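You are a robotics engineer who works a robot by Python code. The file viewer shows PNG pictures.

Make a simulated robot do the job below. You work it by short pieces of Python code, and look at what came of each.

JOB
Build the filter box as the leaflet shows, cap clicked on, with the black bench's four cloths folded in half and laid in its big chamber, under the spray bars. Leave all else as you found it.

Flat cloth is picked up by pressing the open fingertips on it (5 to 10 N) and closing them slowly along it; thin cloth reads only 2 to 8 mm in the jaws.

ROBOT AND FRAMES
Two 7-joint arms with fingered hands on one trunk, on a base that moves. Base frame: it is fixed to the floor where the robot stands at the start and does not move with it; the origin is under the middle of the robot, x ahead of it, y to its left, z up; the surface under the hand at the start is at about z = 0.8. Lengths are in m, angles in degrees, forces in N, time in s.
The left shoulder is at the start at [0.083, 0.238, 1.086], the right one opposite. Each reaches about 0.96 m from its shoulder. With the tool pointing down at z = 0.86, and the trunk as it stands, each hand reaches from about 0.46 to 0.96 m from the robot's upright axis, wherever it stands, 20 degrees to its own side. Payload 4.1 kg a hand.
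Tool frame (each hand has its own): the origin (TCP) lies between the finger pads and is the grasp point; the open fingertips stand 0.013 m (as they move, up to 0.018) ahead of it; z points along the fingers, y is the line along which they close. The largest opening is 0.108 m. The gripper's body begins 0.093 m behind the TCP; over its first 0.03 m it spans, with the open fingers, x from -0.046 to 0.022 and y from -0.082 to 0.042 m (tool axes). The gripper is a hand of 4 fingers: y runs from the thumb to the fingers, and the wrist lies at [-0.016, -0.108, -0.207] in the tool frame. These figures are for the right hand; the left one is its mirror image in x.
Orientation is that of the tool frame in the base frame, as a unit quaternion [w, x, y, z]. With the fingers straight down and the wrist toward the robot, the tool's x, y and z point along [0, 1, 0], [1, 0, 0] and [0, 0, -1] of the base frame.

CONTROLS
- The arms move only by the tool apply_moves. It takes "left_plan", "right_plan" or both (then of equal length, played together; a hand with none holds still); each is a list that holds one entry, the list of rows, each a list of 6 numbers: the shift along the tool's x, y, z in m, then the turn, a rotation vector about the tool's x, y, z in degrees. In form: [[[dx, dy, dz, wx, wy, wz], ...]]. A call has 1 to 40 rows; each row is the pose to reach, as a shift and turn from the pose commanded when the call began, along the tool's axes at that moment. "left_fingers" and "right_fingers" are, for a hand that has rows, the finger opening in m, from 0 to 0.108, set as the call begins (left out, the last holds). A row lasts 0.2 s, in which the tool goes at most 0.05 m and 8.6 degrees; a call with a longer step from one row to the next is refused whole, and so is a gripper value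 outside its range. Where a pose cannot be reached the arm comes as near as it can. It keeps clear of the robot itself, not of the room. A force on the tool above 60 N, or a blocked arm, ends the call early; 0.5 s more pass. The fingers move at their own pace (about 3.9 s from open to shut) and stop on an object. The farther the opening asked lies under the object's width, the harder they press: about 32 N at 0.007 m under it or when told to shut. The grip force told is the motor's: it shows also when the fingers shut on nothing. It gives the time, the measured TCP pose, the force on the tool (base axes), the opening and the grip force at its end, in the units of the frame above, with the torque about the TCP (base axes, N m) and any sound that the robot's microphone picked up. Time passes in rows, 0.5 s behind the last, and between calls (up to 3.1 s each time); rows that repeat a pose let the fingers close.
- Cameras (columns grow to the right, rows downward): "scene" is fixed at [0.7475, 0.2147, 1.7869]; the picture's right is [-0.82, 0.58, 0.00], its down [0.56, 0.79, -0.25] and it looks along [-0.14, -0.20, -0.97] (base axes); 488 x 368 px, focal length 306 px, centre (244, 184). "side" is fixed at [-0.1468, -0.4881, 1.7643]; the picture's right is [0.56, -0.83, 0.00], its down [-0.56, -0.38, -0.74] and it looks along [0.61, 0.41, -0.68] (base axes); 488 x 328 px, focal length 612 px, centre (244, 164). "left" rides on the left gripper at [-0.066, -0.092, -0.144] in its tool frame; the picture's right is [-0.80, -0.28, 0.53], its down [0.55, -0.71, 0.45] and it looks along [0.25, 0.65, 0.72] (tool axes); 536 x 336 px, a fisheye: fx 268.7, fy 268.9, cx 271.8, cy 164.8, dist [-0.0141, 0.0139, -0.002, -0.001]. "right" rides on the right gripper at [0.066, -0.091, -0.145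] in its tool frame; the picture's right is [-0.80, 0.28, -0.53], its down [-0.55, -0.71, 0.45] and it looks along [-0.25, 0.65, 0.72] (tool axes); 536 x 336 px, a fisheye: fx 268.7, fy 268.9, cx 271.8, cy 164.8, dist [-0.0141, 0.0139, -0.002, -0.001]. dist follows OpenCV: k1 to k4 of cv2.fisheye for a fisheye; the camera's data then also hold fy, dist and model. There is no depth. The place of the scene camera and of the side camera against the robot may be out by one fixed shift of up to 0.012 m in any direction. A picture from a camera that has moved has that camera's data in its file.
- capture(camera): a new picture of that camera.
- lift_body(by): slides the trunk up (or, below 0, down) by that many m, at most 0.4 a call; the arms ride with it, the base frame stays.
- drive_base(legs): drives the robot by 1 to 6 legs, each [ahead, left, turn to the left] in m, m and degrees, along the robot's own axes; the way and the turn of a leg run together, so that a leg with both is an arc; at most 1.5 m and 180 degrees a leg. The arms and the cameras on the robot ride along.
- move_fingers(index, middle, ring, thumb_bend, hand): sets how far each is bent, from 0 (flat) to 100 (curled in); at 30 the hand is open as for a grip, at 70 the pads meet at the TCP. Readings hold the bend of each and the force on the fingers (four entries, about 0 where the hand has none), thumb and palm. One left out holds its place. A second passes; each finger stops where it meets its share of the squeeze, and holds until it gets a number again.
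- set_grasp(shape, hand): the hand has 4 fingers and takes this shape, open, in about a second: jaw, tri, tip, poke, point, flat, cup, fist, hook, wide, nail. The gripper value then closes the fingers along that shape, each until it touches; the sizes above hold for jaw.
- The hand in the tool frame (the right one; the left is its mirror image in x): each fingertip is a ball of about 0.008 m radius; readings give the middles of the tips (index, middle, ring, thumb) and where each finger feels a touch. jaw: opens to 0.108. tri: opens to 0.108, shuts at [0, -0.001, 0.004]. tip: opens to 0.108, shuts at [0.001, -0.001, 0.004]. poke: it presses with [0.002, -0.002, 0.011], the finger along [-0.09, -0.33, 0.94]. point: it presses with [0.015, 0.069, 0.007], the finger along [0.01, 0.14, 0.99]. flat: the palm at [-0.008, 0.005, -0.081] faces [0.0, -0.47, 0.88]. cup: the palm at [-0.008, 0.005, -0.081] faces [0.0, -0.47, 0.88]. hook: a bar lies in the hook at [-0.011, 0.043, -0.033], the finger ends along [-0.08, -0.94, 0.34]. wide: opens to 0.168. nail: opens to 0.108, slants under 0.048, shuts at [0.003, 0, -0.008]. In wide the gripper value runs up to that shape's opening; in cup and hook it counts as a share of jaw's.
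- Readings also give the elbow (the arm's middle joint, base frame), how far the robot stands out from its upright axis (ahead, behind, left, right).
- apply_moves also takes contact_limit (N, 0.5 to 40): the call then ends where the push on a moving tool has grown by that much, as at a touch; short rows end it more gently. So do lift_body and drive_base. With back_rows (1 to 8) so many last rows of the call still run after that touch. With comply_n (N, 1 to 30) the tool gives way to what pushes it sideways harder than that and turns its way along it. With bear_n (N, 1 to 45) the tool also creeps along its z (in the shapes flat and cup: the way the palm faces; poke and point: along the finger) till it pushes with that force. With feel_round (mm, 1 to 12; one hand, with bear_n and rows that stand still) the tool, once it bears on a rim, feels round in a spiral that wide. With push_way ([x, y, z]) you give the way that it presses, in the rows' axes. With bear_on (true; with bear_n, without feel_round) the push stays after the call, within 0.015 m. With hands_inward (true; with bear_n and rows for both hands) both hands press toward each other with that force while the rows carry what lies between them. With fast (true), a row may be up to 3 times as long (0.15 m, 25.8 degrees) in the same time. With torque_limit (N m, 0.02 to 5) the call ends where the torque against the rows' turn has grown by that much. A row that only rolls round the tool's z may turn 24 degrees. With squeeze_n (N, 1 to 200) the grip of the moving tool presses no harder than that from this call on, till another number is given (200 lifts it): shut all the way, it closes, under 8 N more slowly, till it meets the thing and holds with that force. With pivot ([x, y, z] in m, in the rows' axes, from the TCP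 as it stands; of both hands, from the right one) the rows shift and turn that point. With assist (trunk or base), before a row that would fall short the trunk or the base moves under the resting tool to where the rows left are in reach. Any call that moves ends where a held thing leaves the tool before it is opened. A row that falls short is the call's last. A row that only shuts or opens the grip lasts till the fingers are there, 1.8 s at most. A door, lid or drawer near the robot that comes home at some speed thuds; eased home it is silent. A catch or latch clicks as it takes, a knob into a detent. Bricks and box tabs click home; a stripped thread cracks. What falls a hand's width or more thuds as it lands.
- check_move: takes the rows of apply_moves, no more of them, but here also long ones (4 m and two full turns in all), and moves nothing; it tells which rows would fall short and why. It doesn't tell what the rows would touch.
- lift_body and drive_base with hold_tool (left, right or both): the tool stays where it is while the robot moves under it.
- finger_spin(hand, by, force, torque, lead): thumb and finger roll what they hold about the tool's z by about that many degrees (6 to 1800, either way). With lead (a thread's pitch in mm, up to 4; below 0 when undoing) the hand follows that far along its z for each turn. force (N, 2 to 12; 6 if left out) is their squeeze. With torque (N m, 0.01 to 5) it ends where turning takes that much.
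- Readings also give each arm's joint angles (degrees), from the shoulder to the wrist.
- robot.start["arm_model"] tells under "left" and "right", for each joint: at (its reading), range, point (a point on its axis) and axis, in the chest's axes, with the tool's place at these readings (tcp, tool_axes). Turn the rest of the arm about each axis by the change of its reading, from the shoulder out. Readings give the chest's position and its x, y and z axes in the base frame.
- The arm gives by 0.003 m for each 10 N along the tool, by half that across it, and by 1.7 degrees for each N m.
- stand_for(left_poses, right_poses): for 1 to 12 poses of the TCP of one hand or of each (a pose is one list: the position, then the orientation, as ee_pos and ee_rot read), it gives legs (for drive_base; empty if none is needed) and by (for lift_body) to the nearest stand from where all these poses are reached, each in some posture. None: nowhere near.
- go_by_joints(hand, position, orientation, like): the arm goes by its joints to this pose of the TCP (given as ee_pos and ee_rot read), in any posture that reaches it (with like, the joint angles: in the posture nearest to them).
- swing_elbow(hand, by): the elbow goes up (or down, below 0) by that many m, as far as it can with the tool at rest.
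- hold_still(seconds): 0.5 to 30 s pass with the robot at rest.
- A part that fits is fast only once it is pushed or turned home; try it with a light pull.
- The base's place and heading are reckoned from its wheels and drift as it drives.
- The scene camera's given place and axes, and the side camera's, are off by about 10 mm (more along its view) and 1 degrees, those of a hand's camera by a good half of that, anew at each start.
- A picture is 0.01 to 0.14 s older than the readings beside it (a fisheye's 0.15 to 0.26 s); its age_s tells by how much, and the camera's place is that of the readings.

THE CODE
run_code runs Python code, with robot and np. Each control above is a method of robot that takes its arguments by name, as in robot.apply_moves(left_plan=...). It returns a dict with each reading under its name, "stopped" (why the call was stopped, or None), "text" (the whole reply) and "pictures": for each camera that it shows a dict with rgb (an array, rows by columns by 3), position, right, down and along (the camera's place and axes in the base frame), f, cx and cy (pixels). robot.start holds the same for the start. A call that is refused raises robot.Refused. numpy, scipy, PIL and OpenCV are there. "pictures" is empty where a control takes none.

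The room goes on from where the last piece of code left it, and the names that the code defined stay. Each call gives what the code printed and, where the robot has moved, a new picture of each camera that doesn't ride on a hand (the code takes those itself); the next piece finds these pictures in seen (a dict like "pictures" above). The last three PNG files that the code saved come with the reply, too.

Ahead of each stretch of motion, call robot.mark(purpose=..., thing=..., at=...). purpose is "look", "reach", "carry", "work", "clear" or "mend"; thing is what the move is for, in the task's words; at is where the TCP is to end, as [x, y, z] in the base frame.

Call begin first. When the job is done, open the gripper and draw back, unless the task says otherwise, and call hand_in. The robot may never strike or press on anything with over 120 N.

Request:
begin()

```text
The code runs in /workdir/runs/start0.
time_s: 0.0
left_ee_pos: [0.5098, 0.3454, 1.0121]
left_ee_rot: [-0.001, 0.707, 0.707, -0.001]
left_ft_force: [0.0, 0.0, 0.0]
left_ft_torque: [0.0, 0.0, 0.0]
left_opening: 0.1075
left_finger_force: 0.1
left_shape: jaw
left_bend: [30.0, 30.0, 30.0, 30.0]
left_finger forces: [0.1, 0.0, 0.1, 0.1, 0.0, 0.0]
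left_fingertips: [[-0.0093, 0.0607, 0.0036], [0.0105, 0.0618, 0.0039], [0.0281, 0.0625, -0.0004], [0.0063, -0.0613, 0.0026]]
left_joint angles: [35.6, 60.4, 3.0, 140.6, 67.4, -114.8, 53.8]
left_elbow: [0.27, 0.551, 0.965]
right_ee_pos: [0.6173, -0.1953, 0.9796]
right_ee_rot: [0.0, 0.706, 0.708, 0.0]
right_ft_force: [0.0, 0.0, 0.0]
right_ft_torque: [0.0, 0.0, 0.0]
right_opening: 0.1079
right_finger_force: 0.0
right_shape: jaw
right_bend: [30.0, 30.0, 30.0, 30.0]
right_finger forces: [0.0, 0.1, 0.0, 0.0, 0.0, 0.0]
right_fingertips: [[0.0087, 0.0607, 0.004], [-0.0098, 0.0624, 0.0032], [-0.0285, 0.0619, 0.0004], [-0.0073, -0.0619, 0.0019]]
right_joint angles: [76.7, 65.9, -52.5, 107.6, -112.1, 84.0, -123.0]
right_elbow: [0.36, -0.506, 1.136]
trunk travel left (down, up): [-0.588, 0.352]
robot x, y, heading: [0.0007, -0.0002, 0.2]
stands out: [0.7, 0.29, 0.64, 0.58]
chest position: [0.0041, 0.0004, 1.0815]
chest axes: [[1.0, 0.0, -0.0038], [0.0, 1.0, -0.0004], [0.0038, 0.0004, 1.0]]
at 0 s; pictures: scene, side
```

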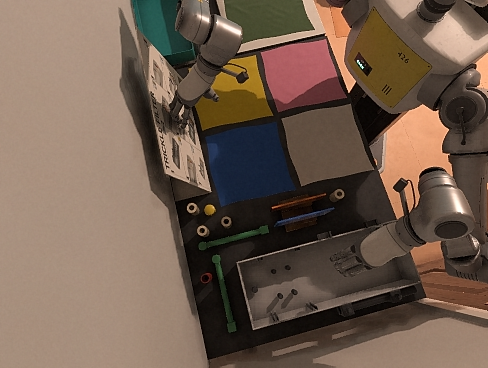

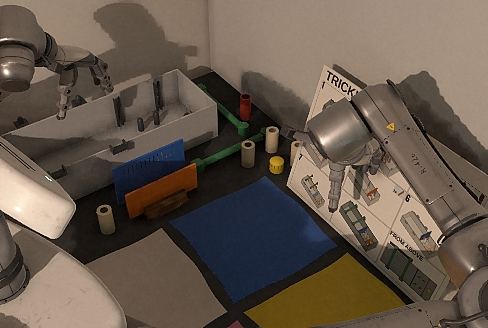

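```python
import numpy as np, cv2
from PIL import Image
print(robot.start.keys())
print(robot.start['arm_model'])
P={}
for c in ['scene','side','left','right']:
    r=robot.capture(camera=c)
    p=r['pictures'][c]; P[c]=p
    print(c,{k:v for k,v in p.items() if k!='rgb'})
def save(img,name,s=1):
    im=Image.fromarray(img)
    if s!=1: im=im.resize((int(im.width*s),int(im.height*s)),Image.LANCZOS)
    im.save(name)
save(P['scene']['rgb'],'a.png',3)
save(P['left']['rgb'],'b.png',2.5)
save(P['right']['rgb'],'c.png',2.5)
```

```text
dict_keys(['stopped', 'text', 'time_s', 'left_ee_pos', 'left_ee_rot', 'left_ft_force', 'left_ft_torque', 'left_opening', 'left_finger_force', 'left_shape', 'left_bend', 'left_finger forces', 'left_fingertips', 'left_joint angles', 'left_elbow', 'right_ee_pos', 'right_ee_rot', 'right_ft_force', 'right_ft_torque', 'right_opening', 'right_finger_force', 'right_shape', 'right_bend', 'right_finger forces', 'right_fingertips', 'right_joint angles', 'right_elbow', 'trunk travel left (down, up)', 'robot x, y, heading', 'stands out', 'chest position', 'chest axes', 'pictures', 'arm_model'])
{'left': {'at': [35.57, 60.4, 2.99, 140.56, 67.36, -114.84, 53.77], 'range': [[-66.0, 170.0], [-23.0, 147.0], [-147.0, 147.0], [2.0, 144.0], [-164.0, 164.0], [-115.0, 115.0], [-172.0, 172.0]], 'point': [[0.0659, 0.1653, 0.0006], [0.0786, 0.2376, 0.0046], [0.1274, 0.3329, -0.037], [0.2663, 0.5507, -0.1152], [0.3123, 0.4865, -0.0384], [0.3929, 0.3606, 0.1414], [0.4262, 0.3607, 0.0976]], 'axis': [[0.0011, -0.9552, -0.2959], [0.8113, -0.1721, 0.5587], [-0.4253, -0.8295, 0.3621], [0.4429, -0.5396, -0.716], [-0.1729, 0.7322, -0.6588], [-0.6414, -0.5913, -0.4888], [-0.6056, -0.0008, 0.7958]], 'slides': [False, False, False, False, False, False, False], 'tcp': [0.5021, 0.3446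, -0.0651], 'tool_axes': [[-0.0008, 1.0, 0.0004], [1.0, 0.0008, 0.0047], [0.0047, 0.0004, -1.0]]}, 'right': {'at': [76.68, 65.91, -52.46, 107.59, -112.13, 84.03, -122.98], 'range': [[-66.0, 170.0], [-23.0, 147.0], [-147.0, 147.0], [2.0, 144.0], [-164.0, 164.0], [-115.0, 115.0], [-172.0, 172.0]], 'point': [[0.0659, -0.1661, 0.0005], [0.087, -0.2347, 0.0165], [0.1607, -0.3223, 0.0256], [0.3554, -0.5068, 0.0558], [0.4335, -0.4354, 0.0869], [0.5003, -0.2125, 0.109], [0.5337, -0.2125, 0.0653]], 'axis': [[-0.0011, -0.9554, 0.2952], [-0.2268, -0.2872, -0.9306], [0.6417, -0.7629, 0.0791], [-0.2666, -0.1252, 0.9557], [0.4916, 0.8352, 0.2465], [-0.6676, 0.5432, -0.5092], [0.6073, 0.0017, -0.7945]], 'slides': [False, False, False, False, False, False, False], 'tcp': [0.6099, -0.196, -0.0972], 'tool_axes': [[-0.0021, 1.0, 0.0006], [1.0, 0.002, 0.0069], [0.0069, 0.0006, -1.0]]}}
scene {'position': array([0.7475, 0.2147, 1.7869]), 'right': array([-0.8159,  0.5781,  0.    ]), 'down': array([ 0.5601,  0.7905, -0.2478]), 'along': array([-0.1433, -0.2022, -0.9688]), 'f': 306.2, 'cx': 244.0, 'cy': 184.0, 'age_s': 0.017}
side {'position': array([-0.1468, -0.4881,  1.7643]), 'right': array([ 0.5568, -0.8307,  0.    ]), 'down': array([-0.5629, -0.3773, -0.7354]), 'along': array([ 0.6109,  0.4095, -0.6776]), 'f': 612.1, 'cx': 244.0, 'cy': 164.0, 'age_s': 0.023}
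left {'position': array([0.4187, 0.279 , 1.1567]), 'right': array([-0.2836, -0.7979, -0.5319]), 'down': array([-0.7068,  0.5488, -0.4464]), 'along': array([ 0.6481,  0.2494, -0.7196]), 'f': 268.7, 'cx': 271.8, 'cy': 164.8, 'fy': 268.9, 'dist': array([-0.0141,  0.0139, -0.002 , -0.001 ]), 'model': 'fisheye', 'age_s': 0.157}
right {'position': array([ 0.5256, -0.1301,  1.1236]), 'right': array([ 0.2842, -0.7973,  0.5324]), 'down': array([-0.7045, -0.5504, -0.4482]), 'along': array([ 0.6504, -0.2477, -0.7181]), 'f': 268.7, 'cx': 271.8, 'cy': 164.8, 'fy': 268.9, 'dist': array([-0.0141,  0.0139, -0.002 , -0.001 ]), 'model': 'fisheye', 'age_s': 0.229}
at 0 s; pictures: a.png, b.png, c.png
```

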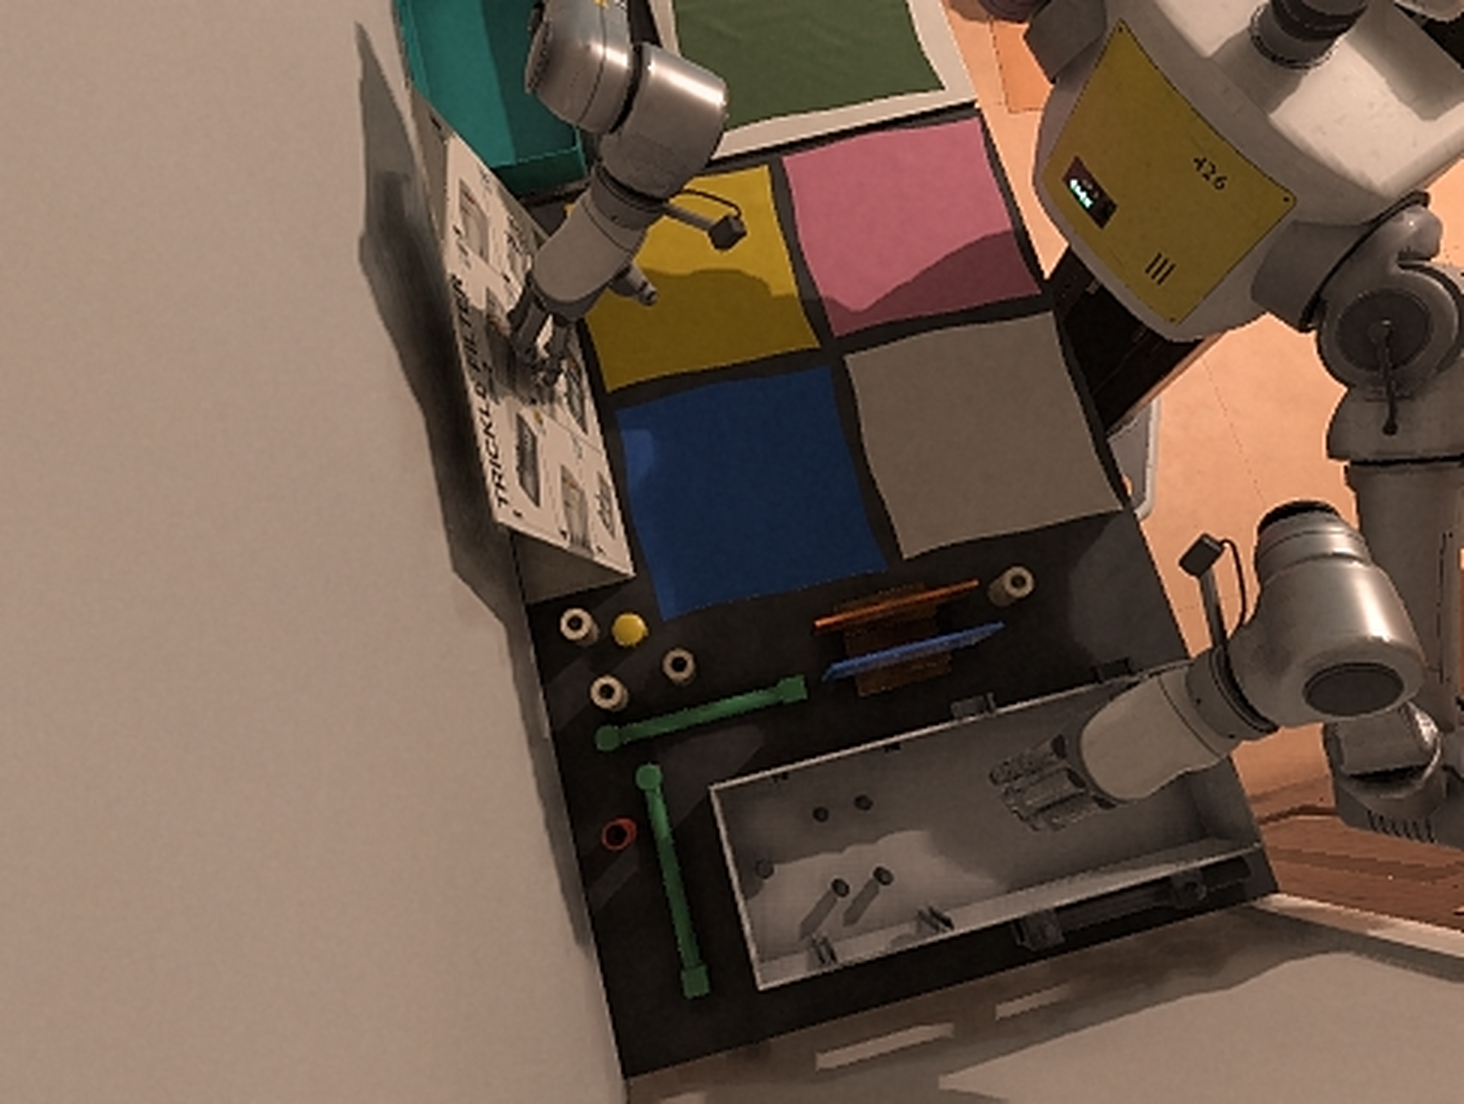

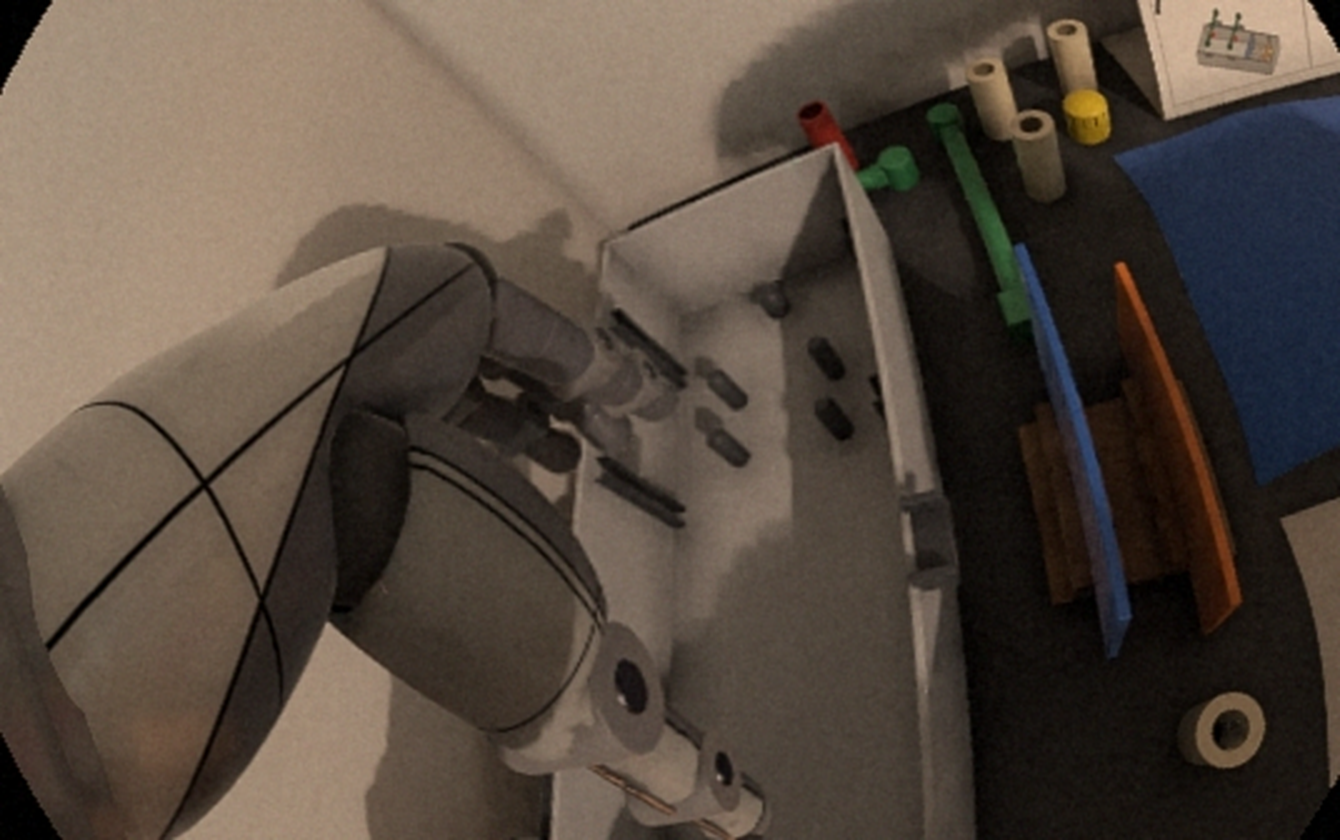

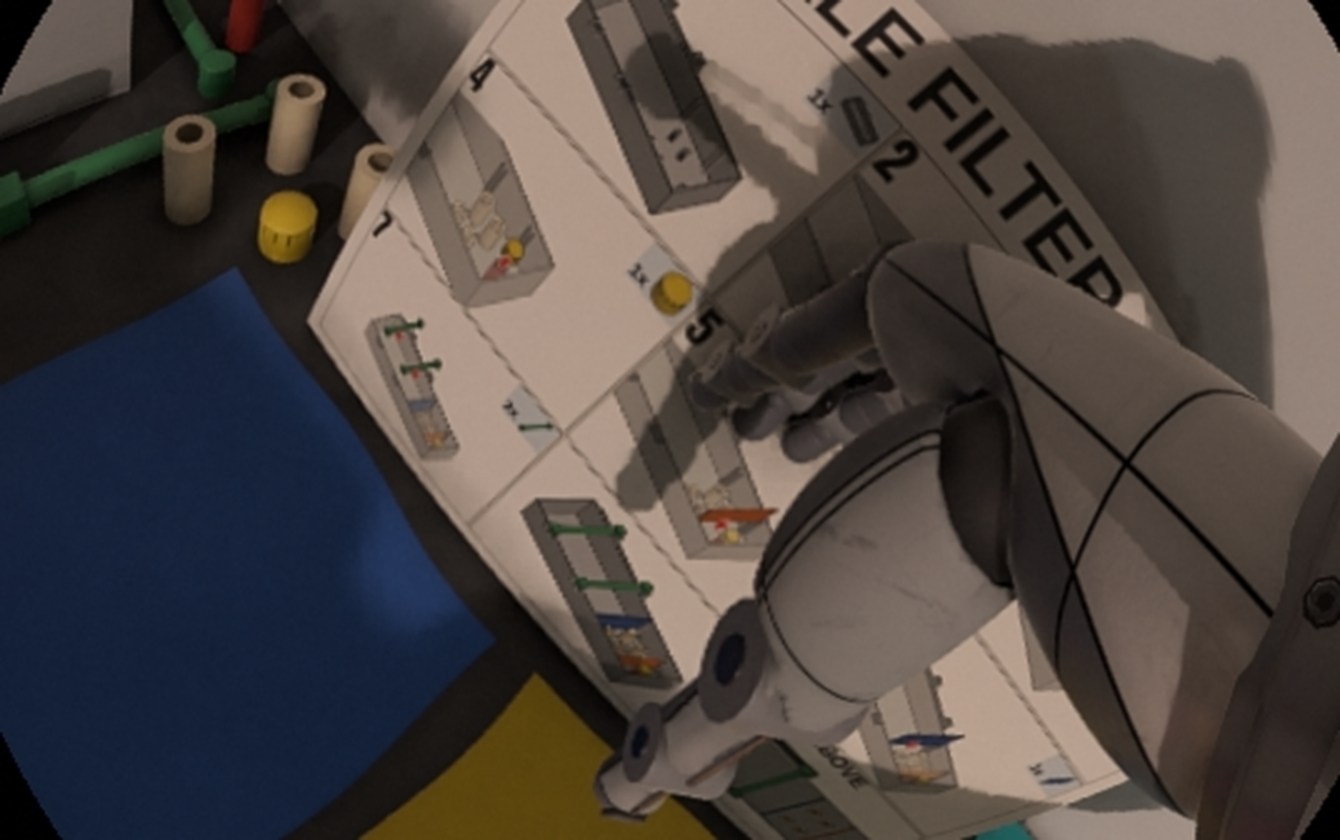

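```python
from scipy.spatial.transform import Rotation as Rot
def camR(p): return np.stack([p['right'],p['down'],p['along']],1)
def proj(p,X):
    X=np.asarray(X,float); sh=X.shape[:-1]
    c=(X.reshape(-1,3)-p['position'])@camR(p)
    if p.get('model')=='fisheye':
        r=np.hypot(c[:,0],c[:,1])+1e-12; th=np.arctan2(r,c[:,2]); k=p['dist']
        td=th*(1+k[0]*th**2+k[1]*th**4+k[2]*th**6+k[3]*th**8)
        u=p['f']*td*c[:,0]/r+p['cx']; v=p['fy']*td*c[:,1]/r+p['cy']
        bad=th>1.5; u[bad]=-1e4; v[bad]=-1e4
    else:
        u=p['f']*c[:,0]/c[:,2]+p['cx']; v=p['f']*c[:,1]/c[:,2]+p['cy']
    return np.stack([u,v],-1).reshape(sh+(2,))
def ray(p,u,v):
    if p.get('model')=='fisheye':
        x=(u-p['cx'])/p['f']; y=(v-p['cy'])/p['fy']; td=np.hypot(x,y)+1e-12; k=p['dist']; th=td
        for i in range(20):
            th=td/(1+k[0]*th**2+k[1]*th**4+k[2]*th**6+k[3]*th**8)
        d=np.array([np.sin(th)*x/td,np.sin(th)*y/td,np.cos(th)])
    else:
        d=np.array([(u-p['cx'])/p['f'],(v-p['cy'])/p['f'],1]); d/=np.linalg.norm(d)
    return camR(p)@d
def onz(p,u,v,z):
    d=ray(p,u,v); return p['position']+d*(z-p['position'][2])/d[2]
def tri(obs):
    A=np.zeros((3,3)); b=np.zeros(3)
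    for p,u,v in obs:
        d=ray(p,u,v); M=np.eye(3)-np.outer(d,d); A+=M; b+=M@p['position']
    X=np.linalg.solve(A,b)
    return X,[np.round(proj(p,X)-[u,v],1) for p,u,v in obs]
def crop(p,u0,v0,u1,v1,s,name=None,gamma=1.0,grid=True,step=10):
    img=p['rgb'] if isinstance(p,dict) else p
    W=int((u1-u0)*s);H=int((v1-v0)*s)
    M=np.array([[1/s,0,u0],[0,1/s,v0]])
    im=cv2.warpAffine(img,M,(W,H),flags=cv2.INTER_CUBIC|cv2.WARP_INVERSE_MAP)
    if gamma!=1: im=(255*(im/255.)**gamma).astype(np.uint8)
    im=np.ascontiguousarray(im)
    if grid:
        for u in range(int(np.ceil(u0/step))*step,int(u1),step):
            x=int((u-u0)*s); cv2.line(im,(x,0),(x,8),(0,255,255),1); cv2.putText(im,str(u),(x-12,20),0,0.38,(0,255,255),1)
        for v in range(int(np.ceil(v0/step))*step,int(v1),step):
            y=int((v-v0)*s); cv2.line(im,(0,y),(8,y),(0,255,255),1); cv2.putText(im,str(v),(10,y+4),0,0.38,(0,255,255),1)
    if name: Image.fromarray(im).save(name)
    return im
def plane_view(p,O,ex,ey,W,H,gamma=1):
    jj,ii=np.meshgrid(np.arange(W),np.arange(H))
    X=np.asarray(O)+jj[...,None]*np.asarray(ex)+ii[...,None]*np.asarray(ey)
    uv=proj(p,X).astype(np.float32)
    im=cv2.remap(p['rgb'],uv[...,0],uv[...,1],cv2.INTER_CUBIC)
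    if gamma!=1: im=(255*(im/255.)**gamma).astype(np.uint8)
    return np.ascontiguousarray(im)
def top(p,x0,x1,y0,y1,z,res=0.001,name=None,gamma=0.7,step=0.05,lines=False):
    # up = +x, left = +y
    W=int((y1-y0)/res);H=int((x1-x0)/res)
    im=plane_view(p,[x1,y1,z],[0,-res,0],[-res,0,0],W,H,gamma)
    for x in np.arange(np.ceil(x0/step)*step,x1,step):
        i=int(round((x1-x)/res)); cv2.line(im,(0,i),(W if lines else 10,i),(0,255,255),1); cv2.putText(im,'%.2f'%x,(12,i+4),0,0.4,(0,255,255),1)
        for y in np.arange(np.ceil(y0/step)*step,y1,step):
            j=int(round((y1-y)/res)); cv2.circle(im,(j,i),1,(0,255,255),-1)
    for y in np.arange(np.ceil(y0/step)*step,y1,step):
        j=int(round((y1-y)/res)); cv2.line(im,(j,0),(j,H if lines else 10),(0,255,255),1); cv2.putText(im,'%.2f'%y,(j-15,22),0,0.4,(0,255,255),1)
    if name: Image.fromarray(im).save(name)
    return im
P0=P
top(P['scene'],0.15,0.9,-0.65,0.65,0.8,name='a.png')
crop(P['side'],0,0,488,328,3,'b.png',0.7,step=20)
top(P['left'],0.15,0.9,-0.35,0.65,0.8,name='c.png')
```

```text
at 0 s; pictures: a.png, b.png, c.png
```

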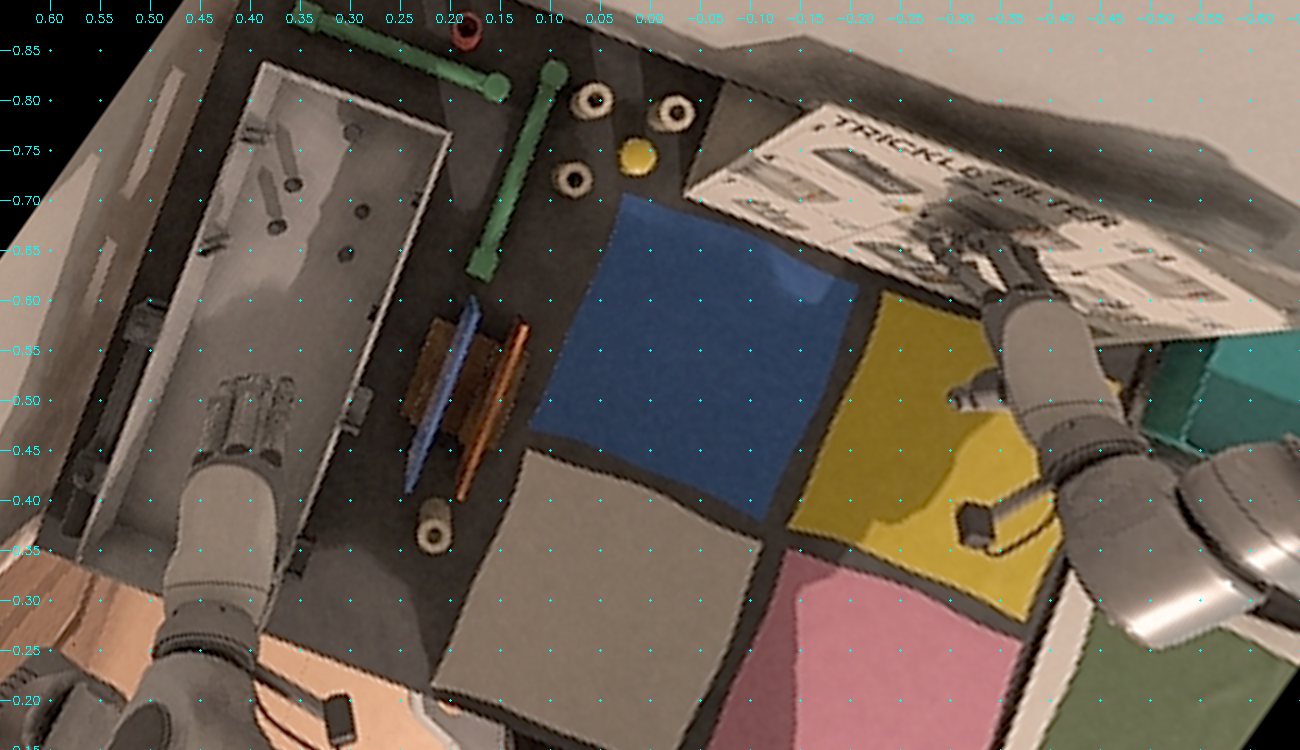

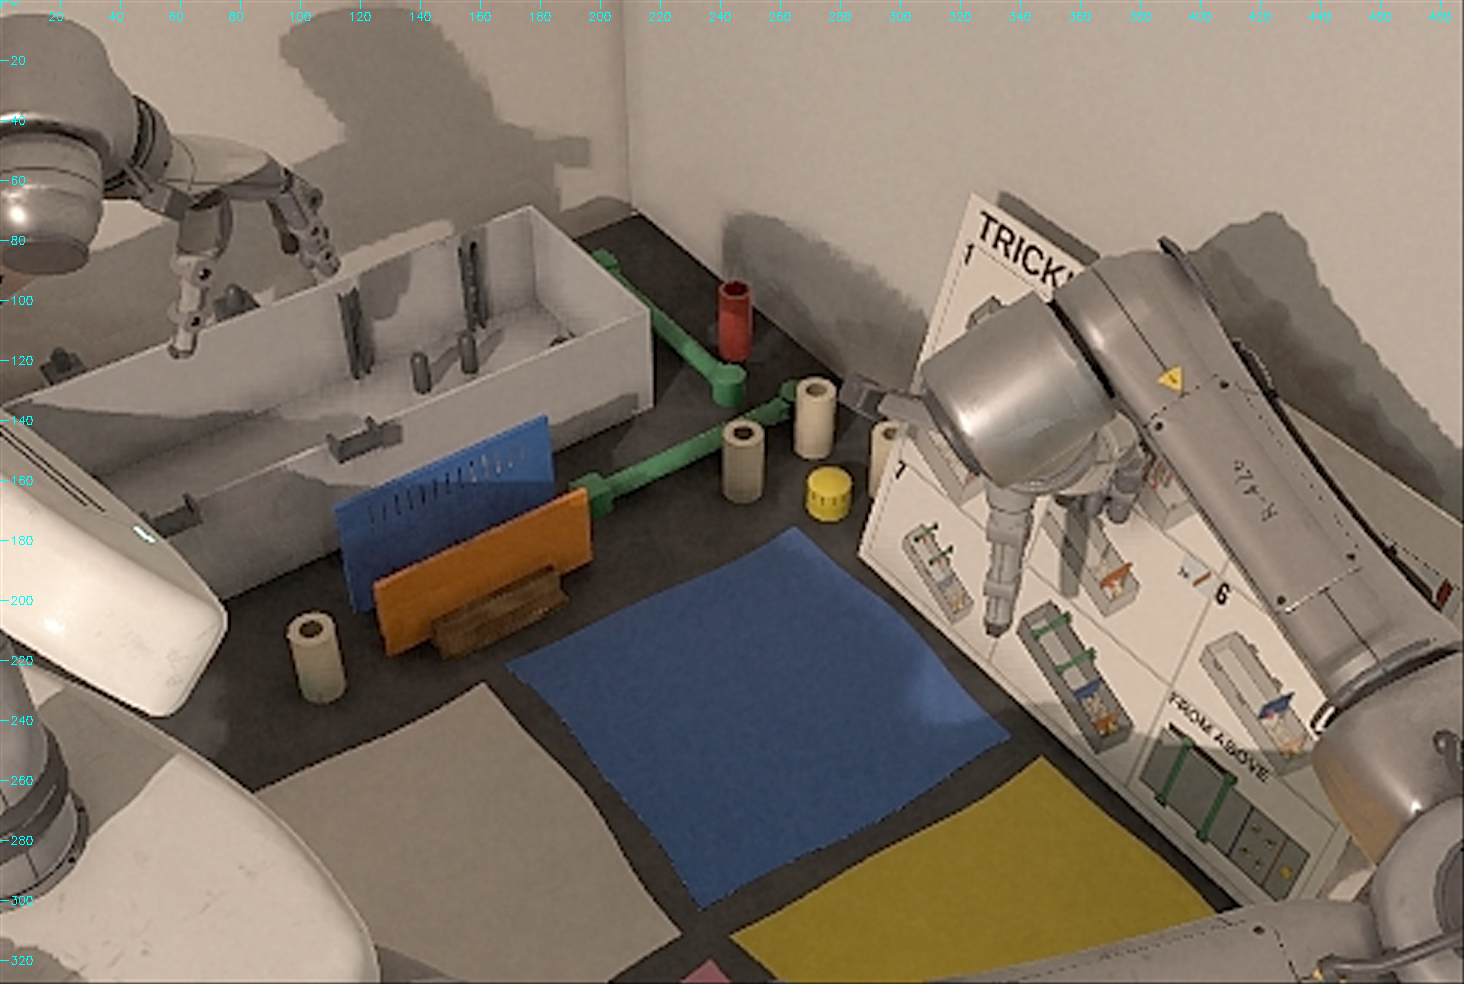

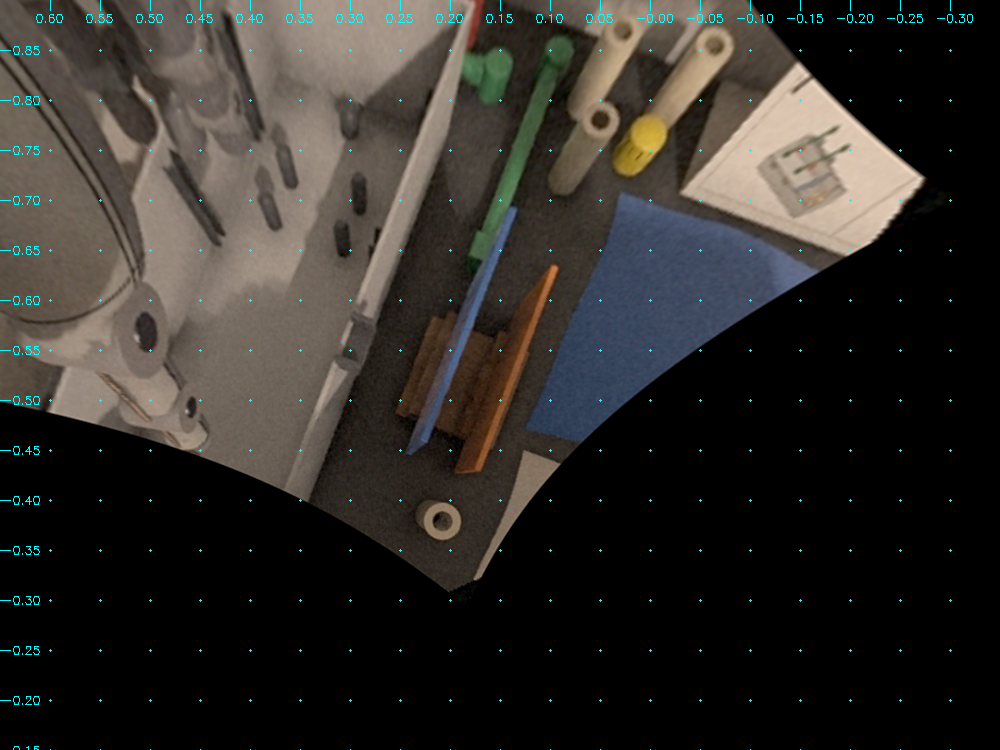

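```python
S,D,L,R_=P['scene'],P['side'],P['left'],P['right']
bl,e=tri([(S,211,191.7),(D,286.5,185),(L,1165/2.5,119/2.5),(R_,309/2.5,322/2.5)]);print(bl,e)
tl,e=tri([(S,165.3,173.5),(D,324,64)]);print(tl,e)
tr=onz(S,149.5,45.5,tl[2]);print(tr)
ex=(tr-tl);w=np.linalg.norm(ex);ex/=w; ey=bl-tl;h=np.linalg.norm(ey);ey/=h
print(w,h,ex,ey,ex@ey)
res=0.0004
for c,n in [(R_,'a.png'),(D,'b.png'),(S,'c.png')]:
    im=plane_view(c,tl-0.02*ex-0.02*ey,ex*res,ey*res,int((w+0.04)/res),int((h+0.04)/res),0.7); save(im,n)
```

```text
[ 0.7067126  -0.02739705  0.80946117] [array([0.4, 0.9]), array([-0.8,  0.6]), array([-1.3, -3.2]), array([-0.1,  3.5])]
[ 0.78083462 -0.0554301   1.09828172] [array([0.4, 0.2]), array([ 0.5, -0.2])]
[ 0.63107988 -0.3786346   1.09828172]
0.3562129083581036 0.29949496481900034 [-0.42040796 -0.90733519  0.        ] [-0.24749003  0.09360105 -0.96435861] 0.01911925360333551
at 0 s; pictures: a.png, b.png, c.png
```

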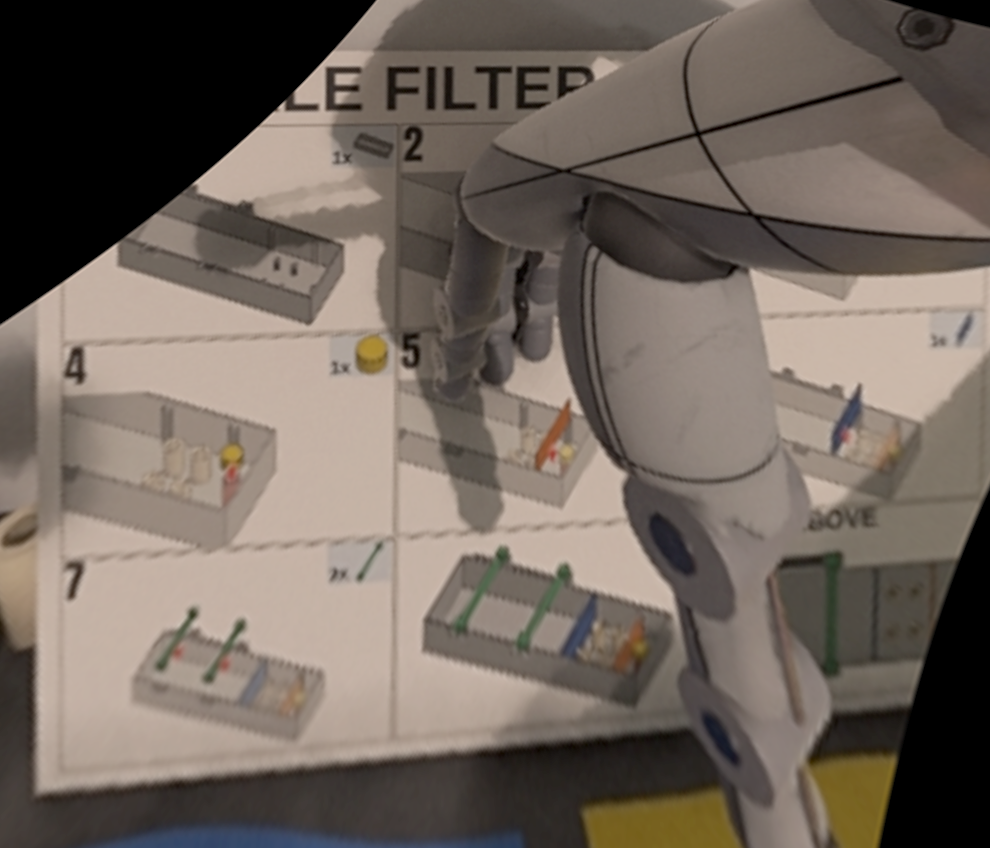

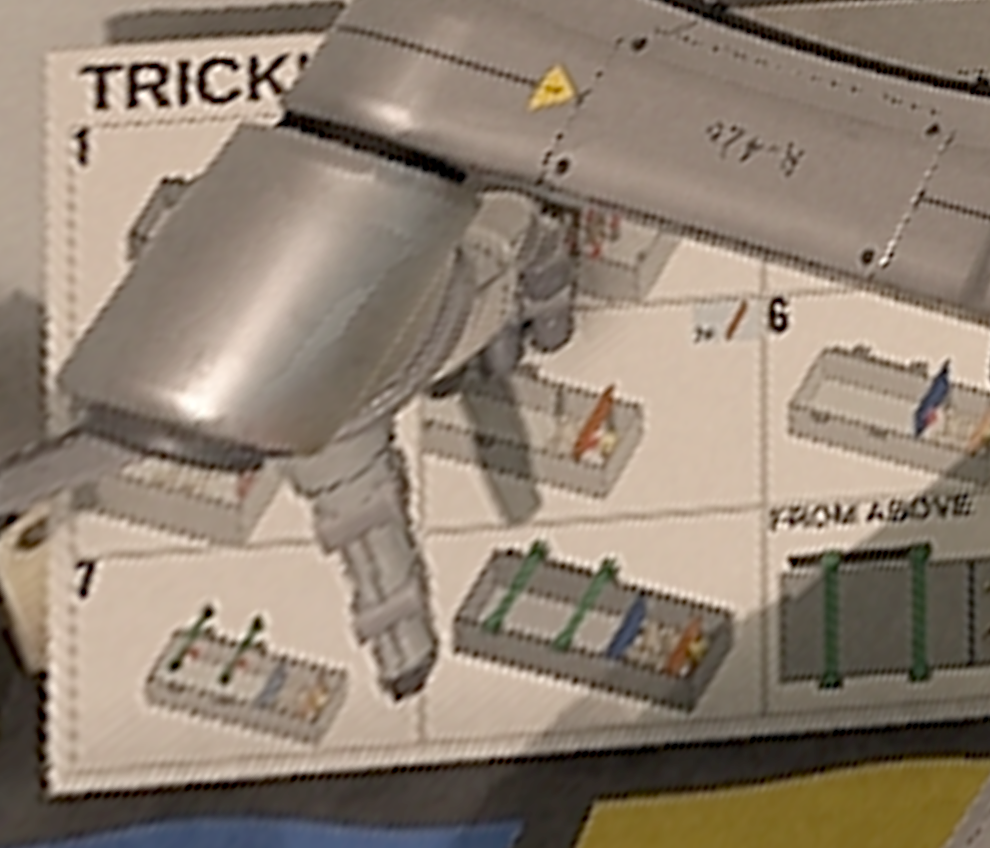

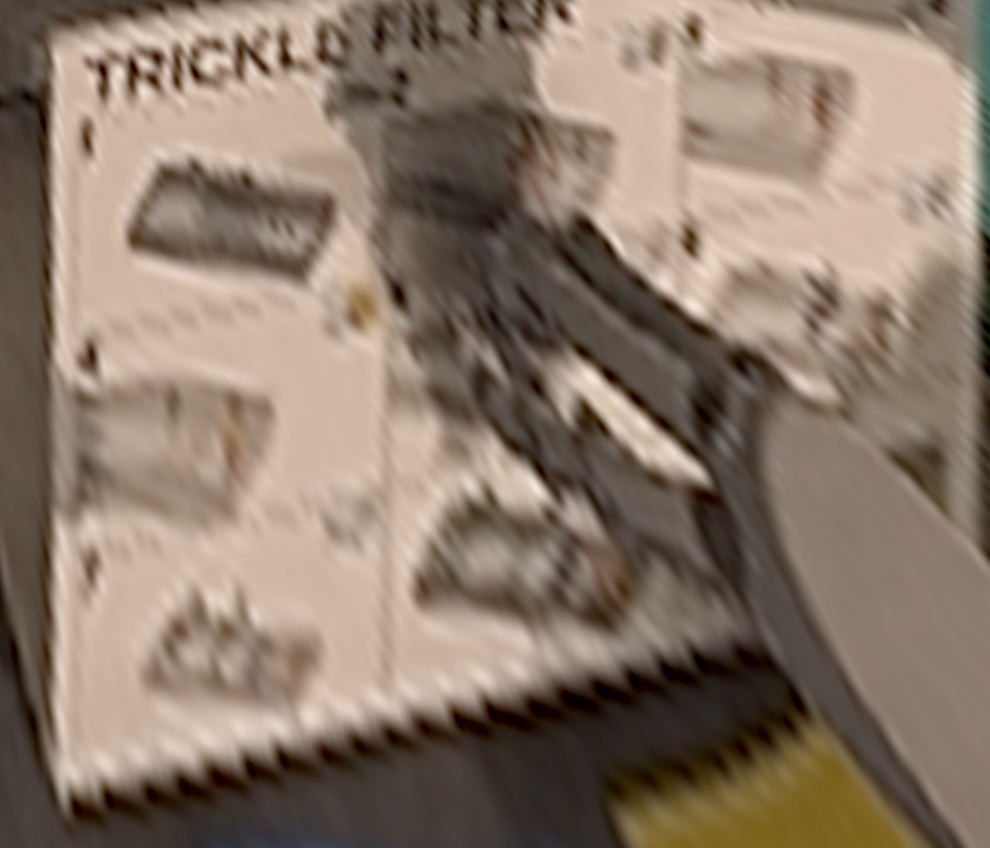

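```python
crop(S,170,180,440,350,5.5,'a.png',0.6)
crop(D,0,55,310,245,5,'b.png',0.7)
crop(L,220,0,536,336,4,'c.png',0.6)
```

```text
at 0 s; pictures: a.png, b.png, c.png
```

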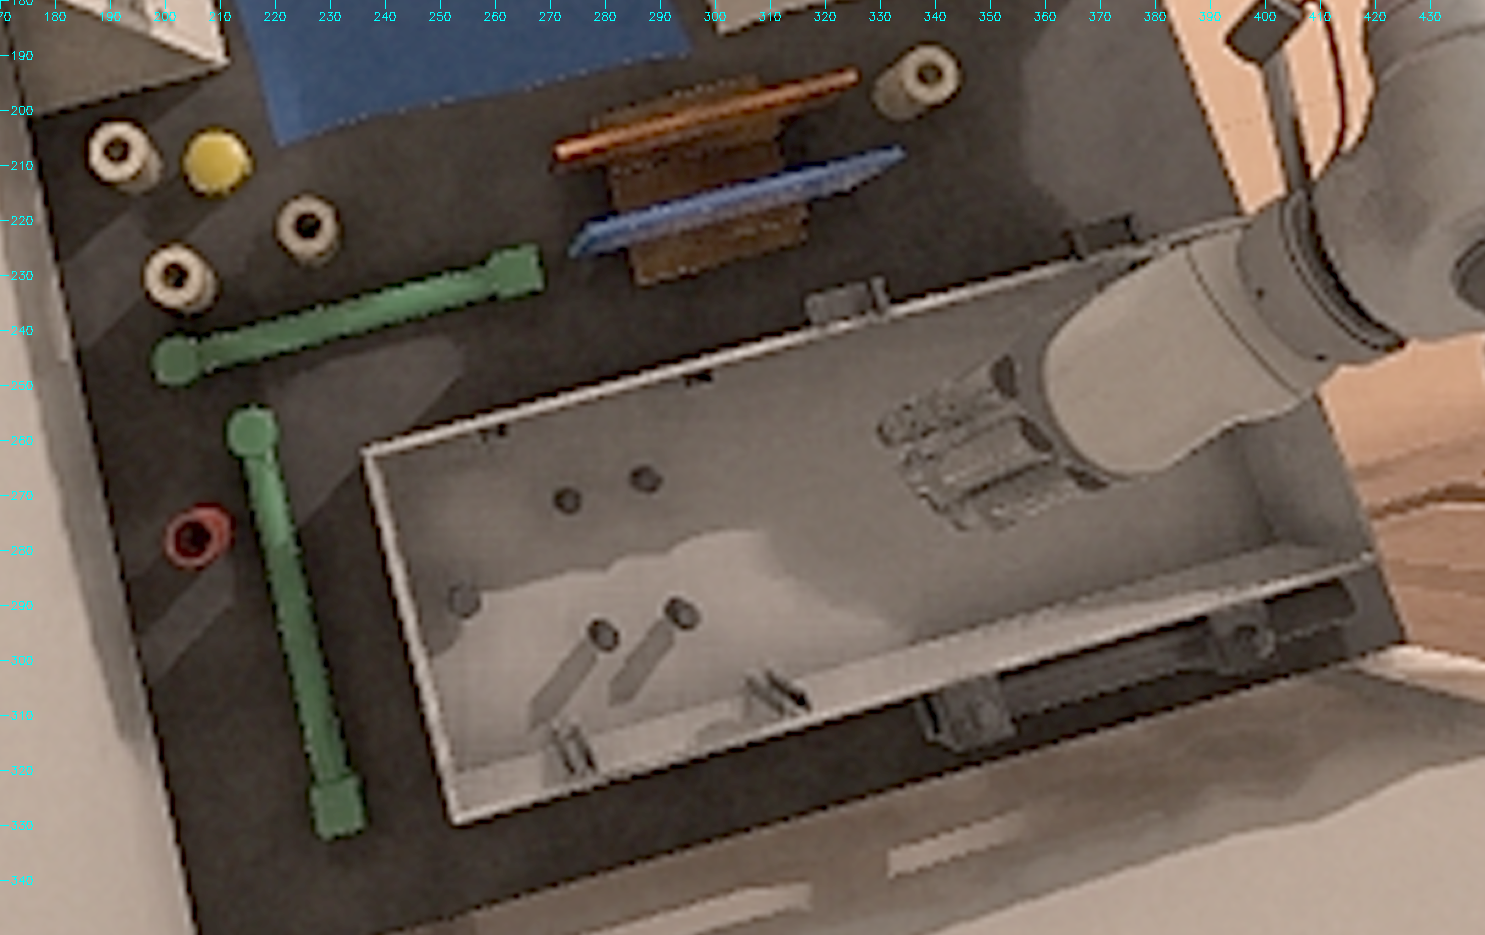

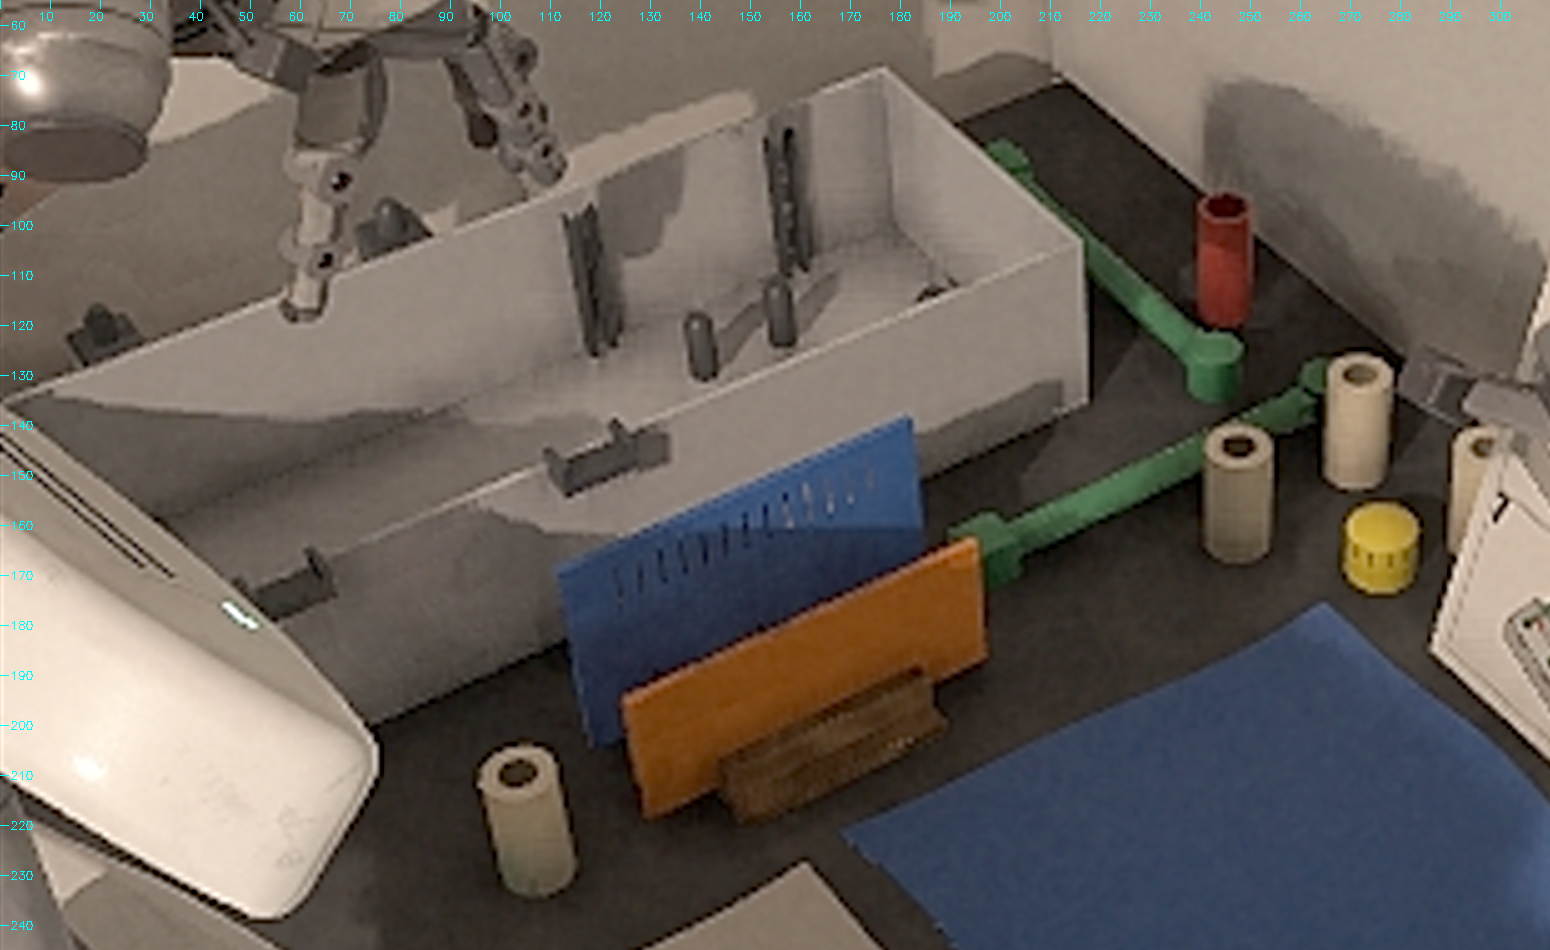

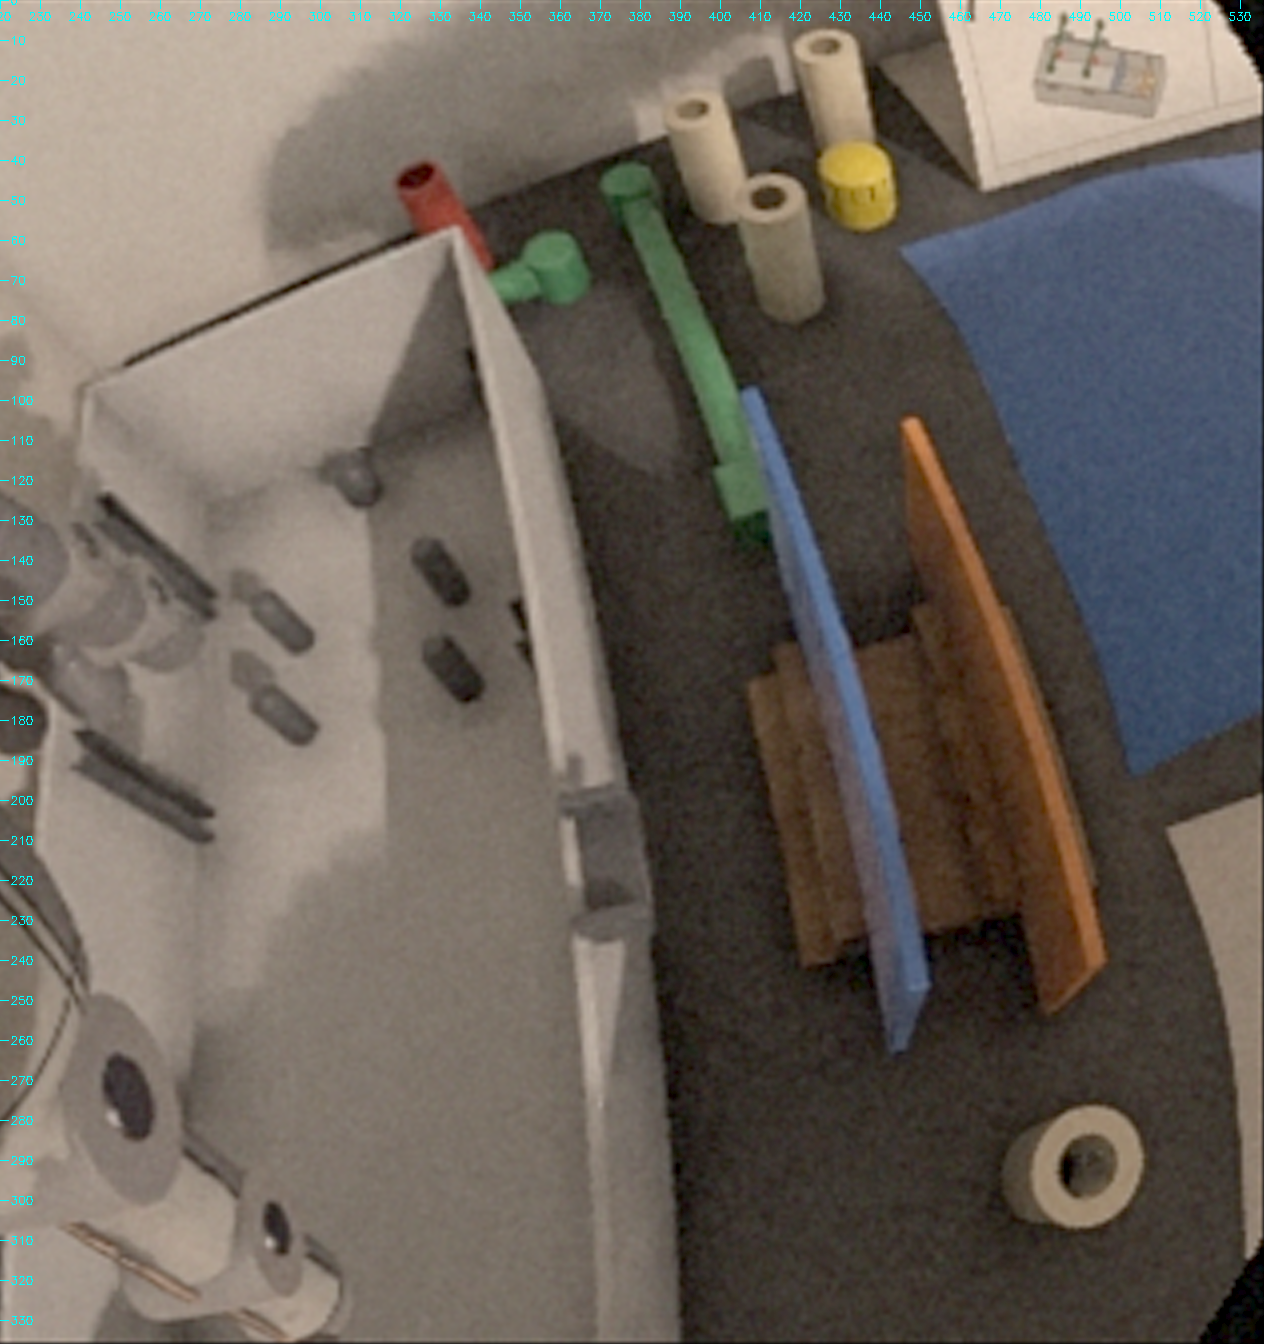

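```python
crop(R_,0,0,250,336,4,'a.png',0.6)
crop(S,120,0,400,210,5,'b.png',0.6)
crop(S,320,0,488,368,3.5,'c.png',0.6)
```

```text
at 0 s; pictures: a.png, b.png, c.png
```

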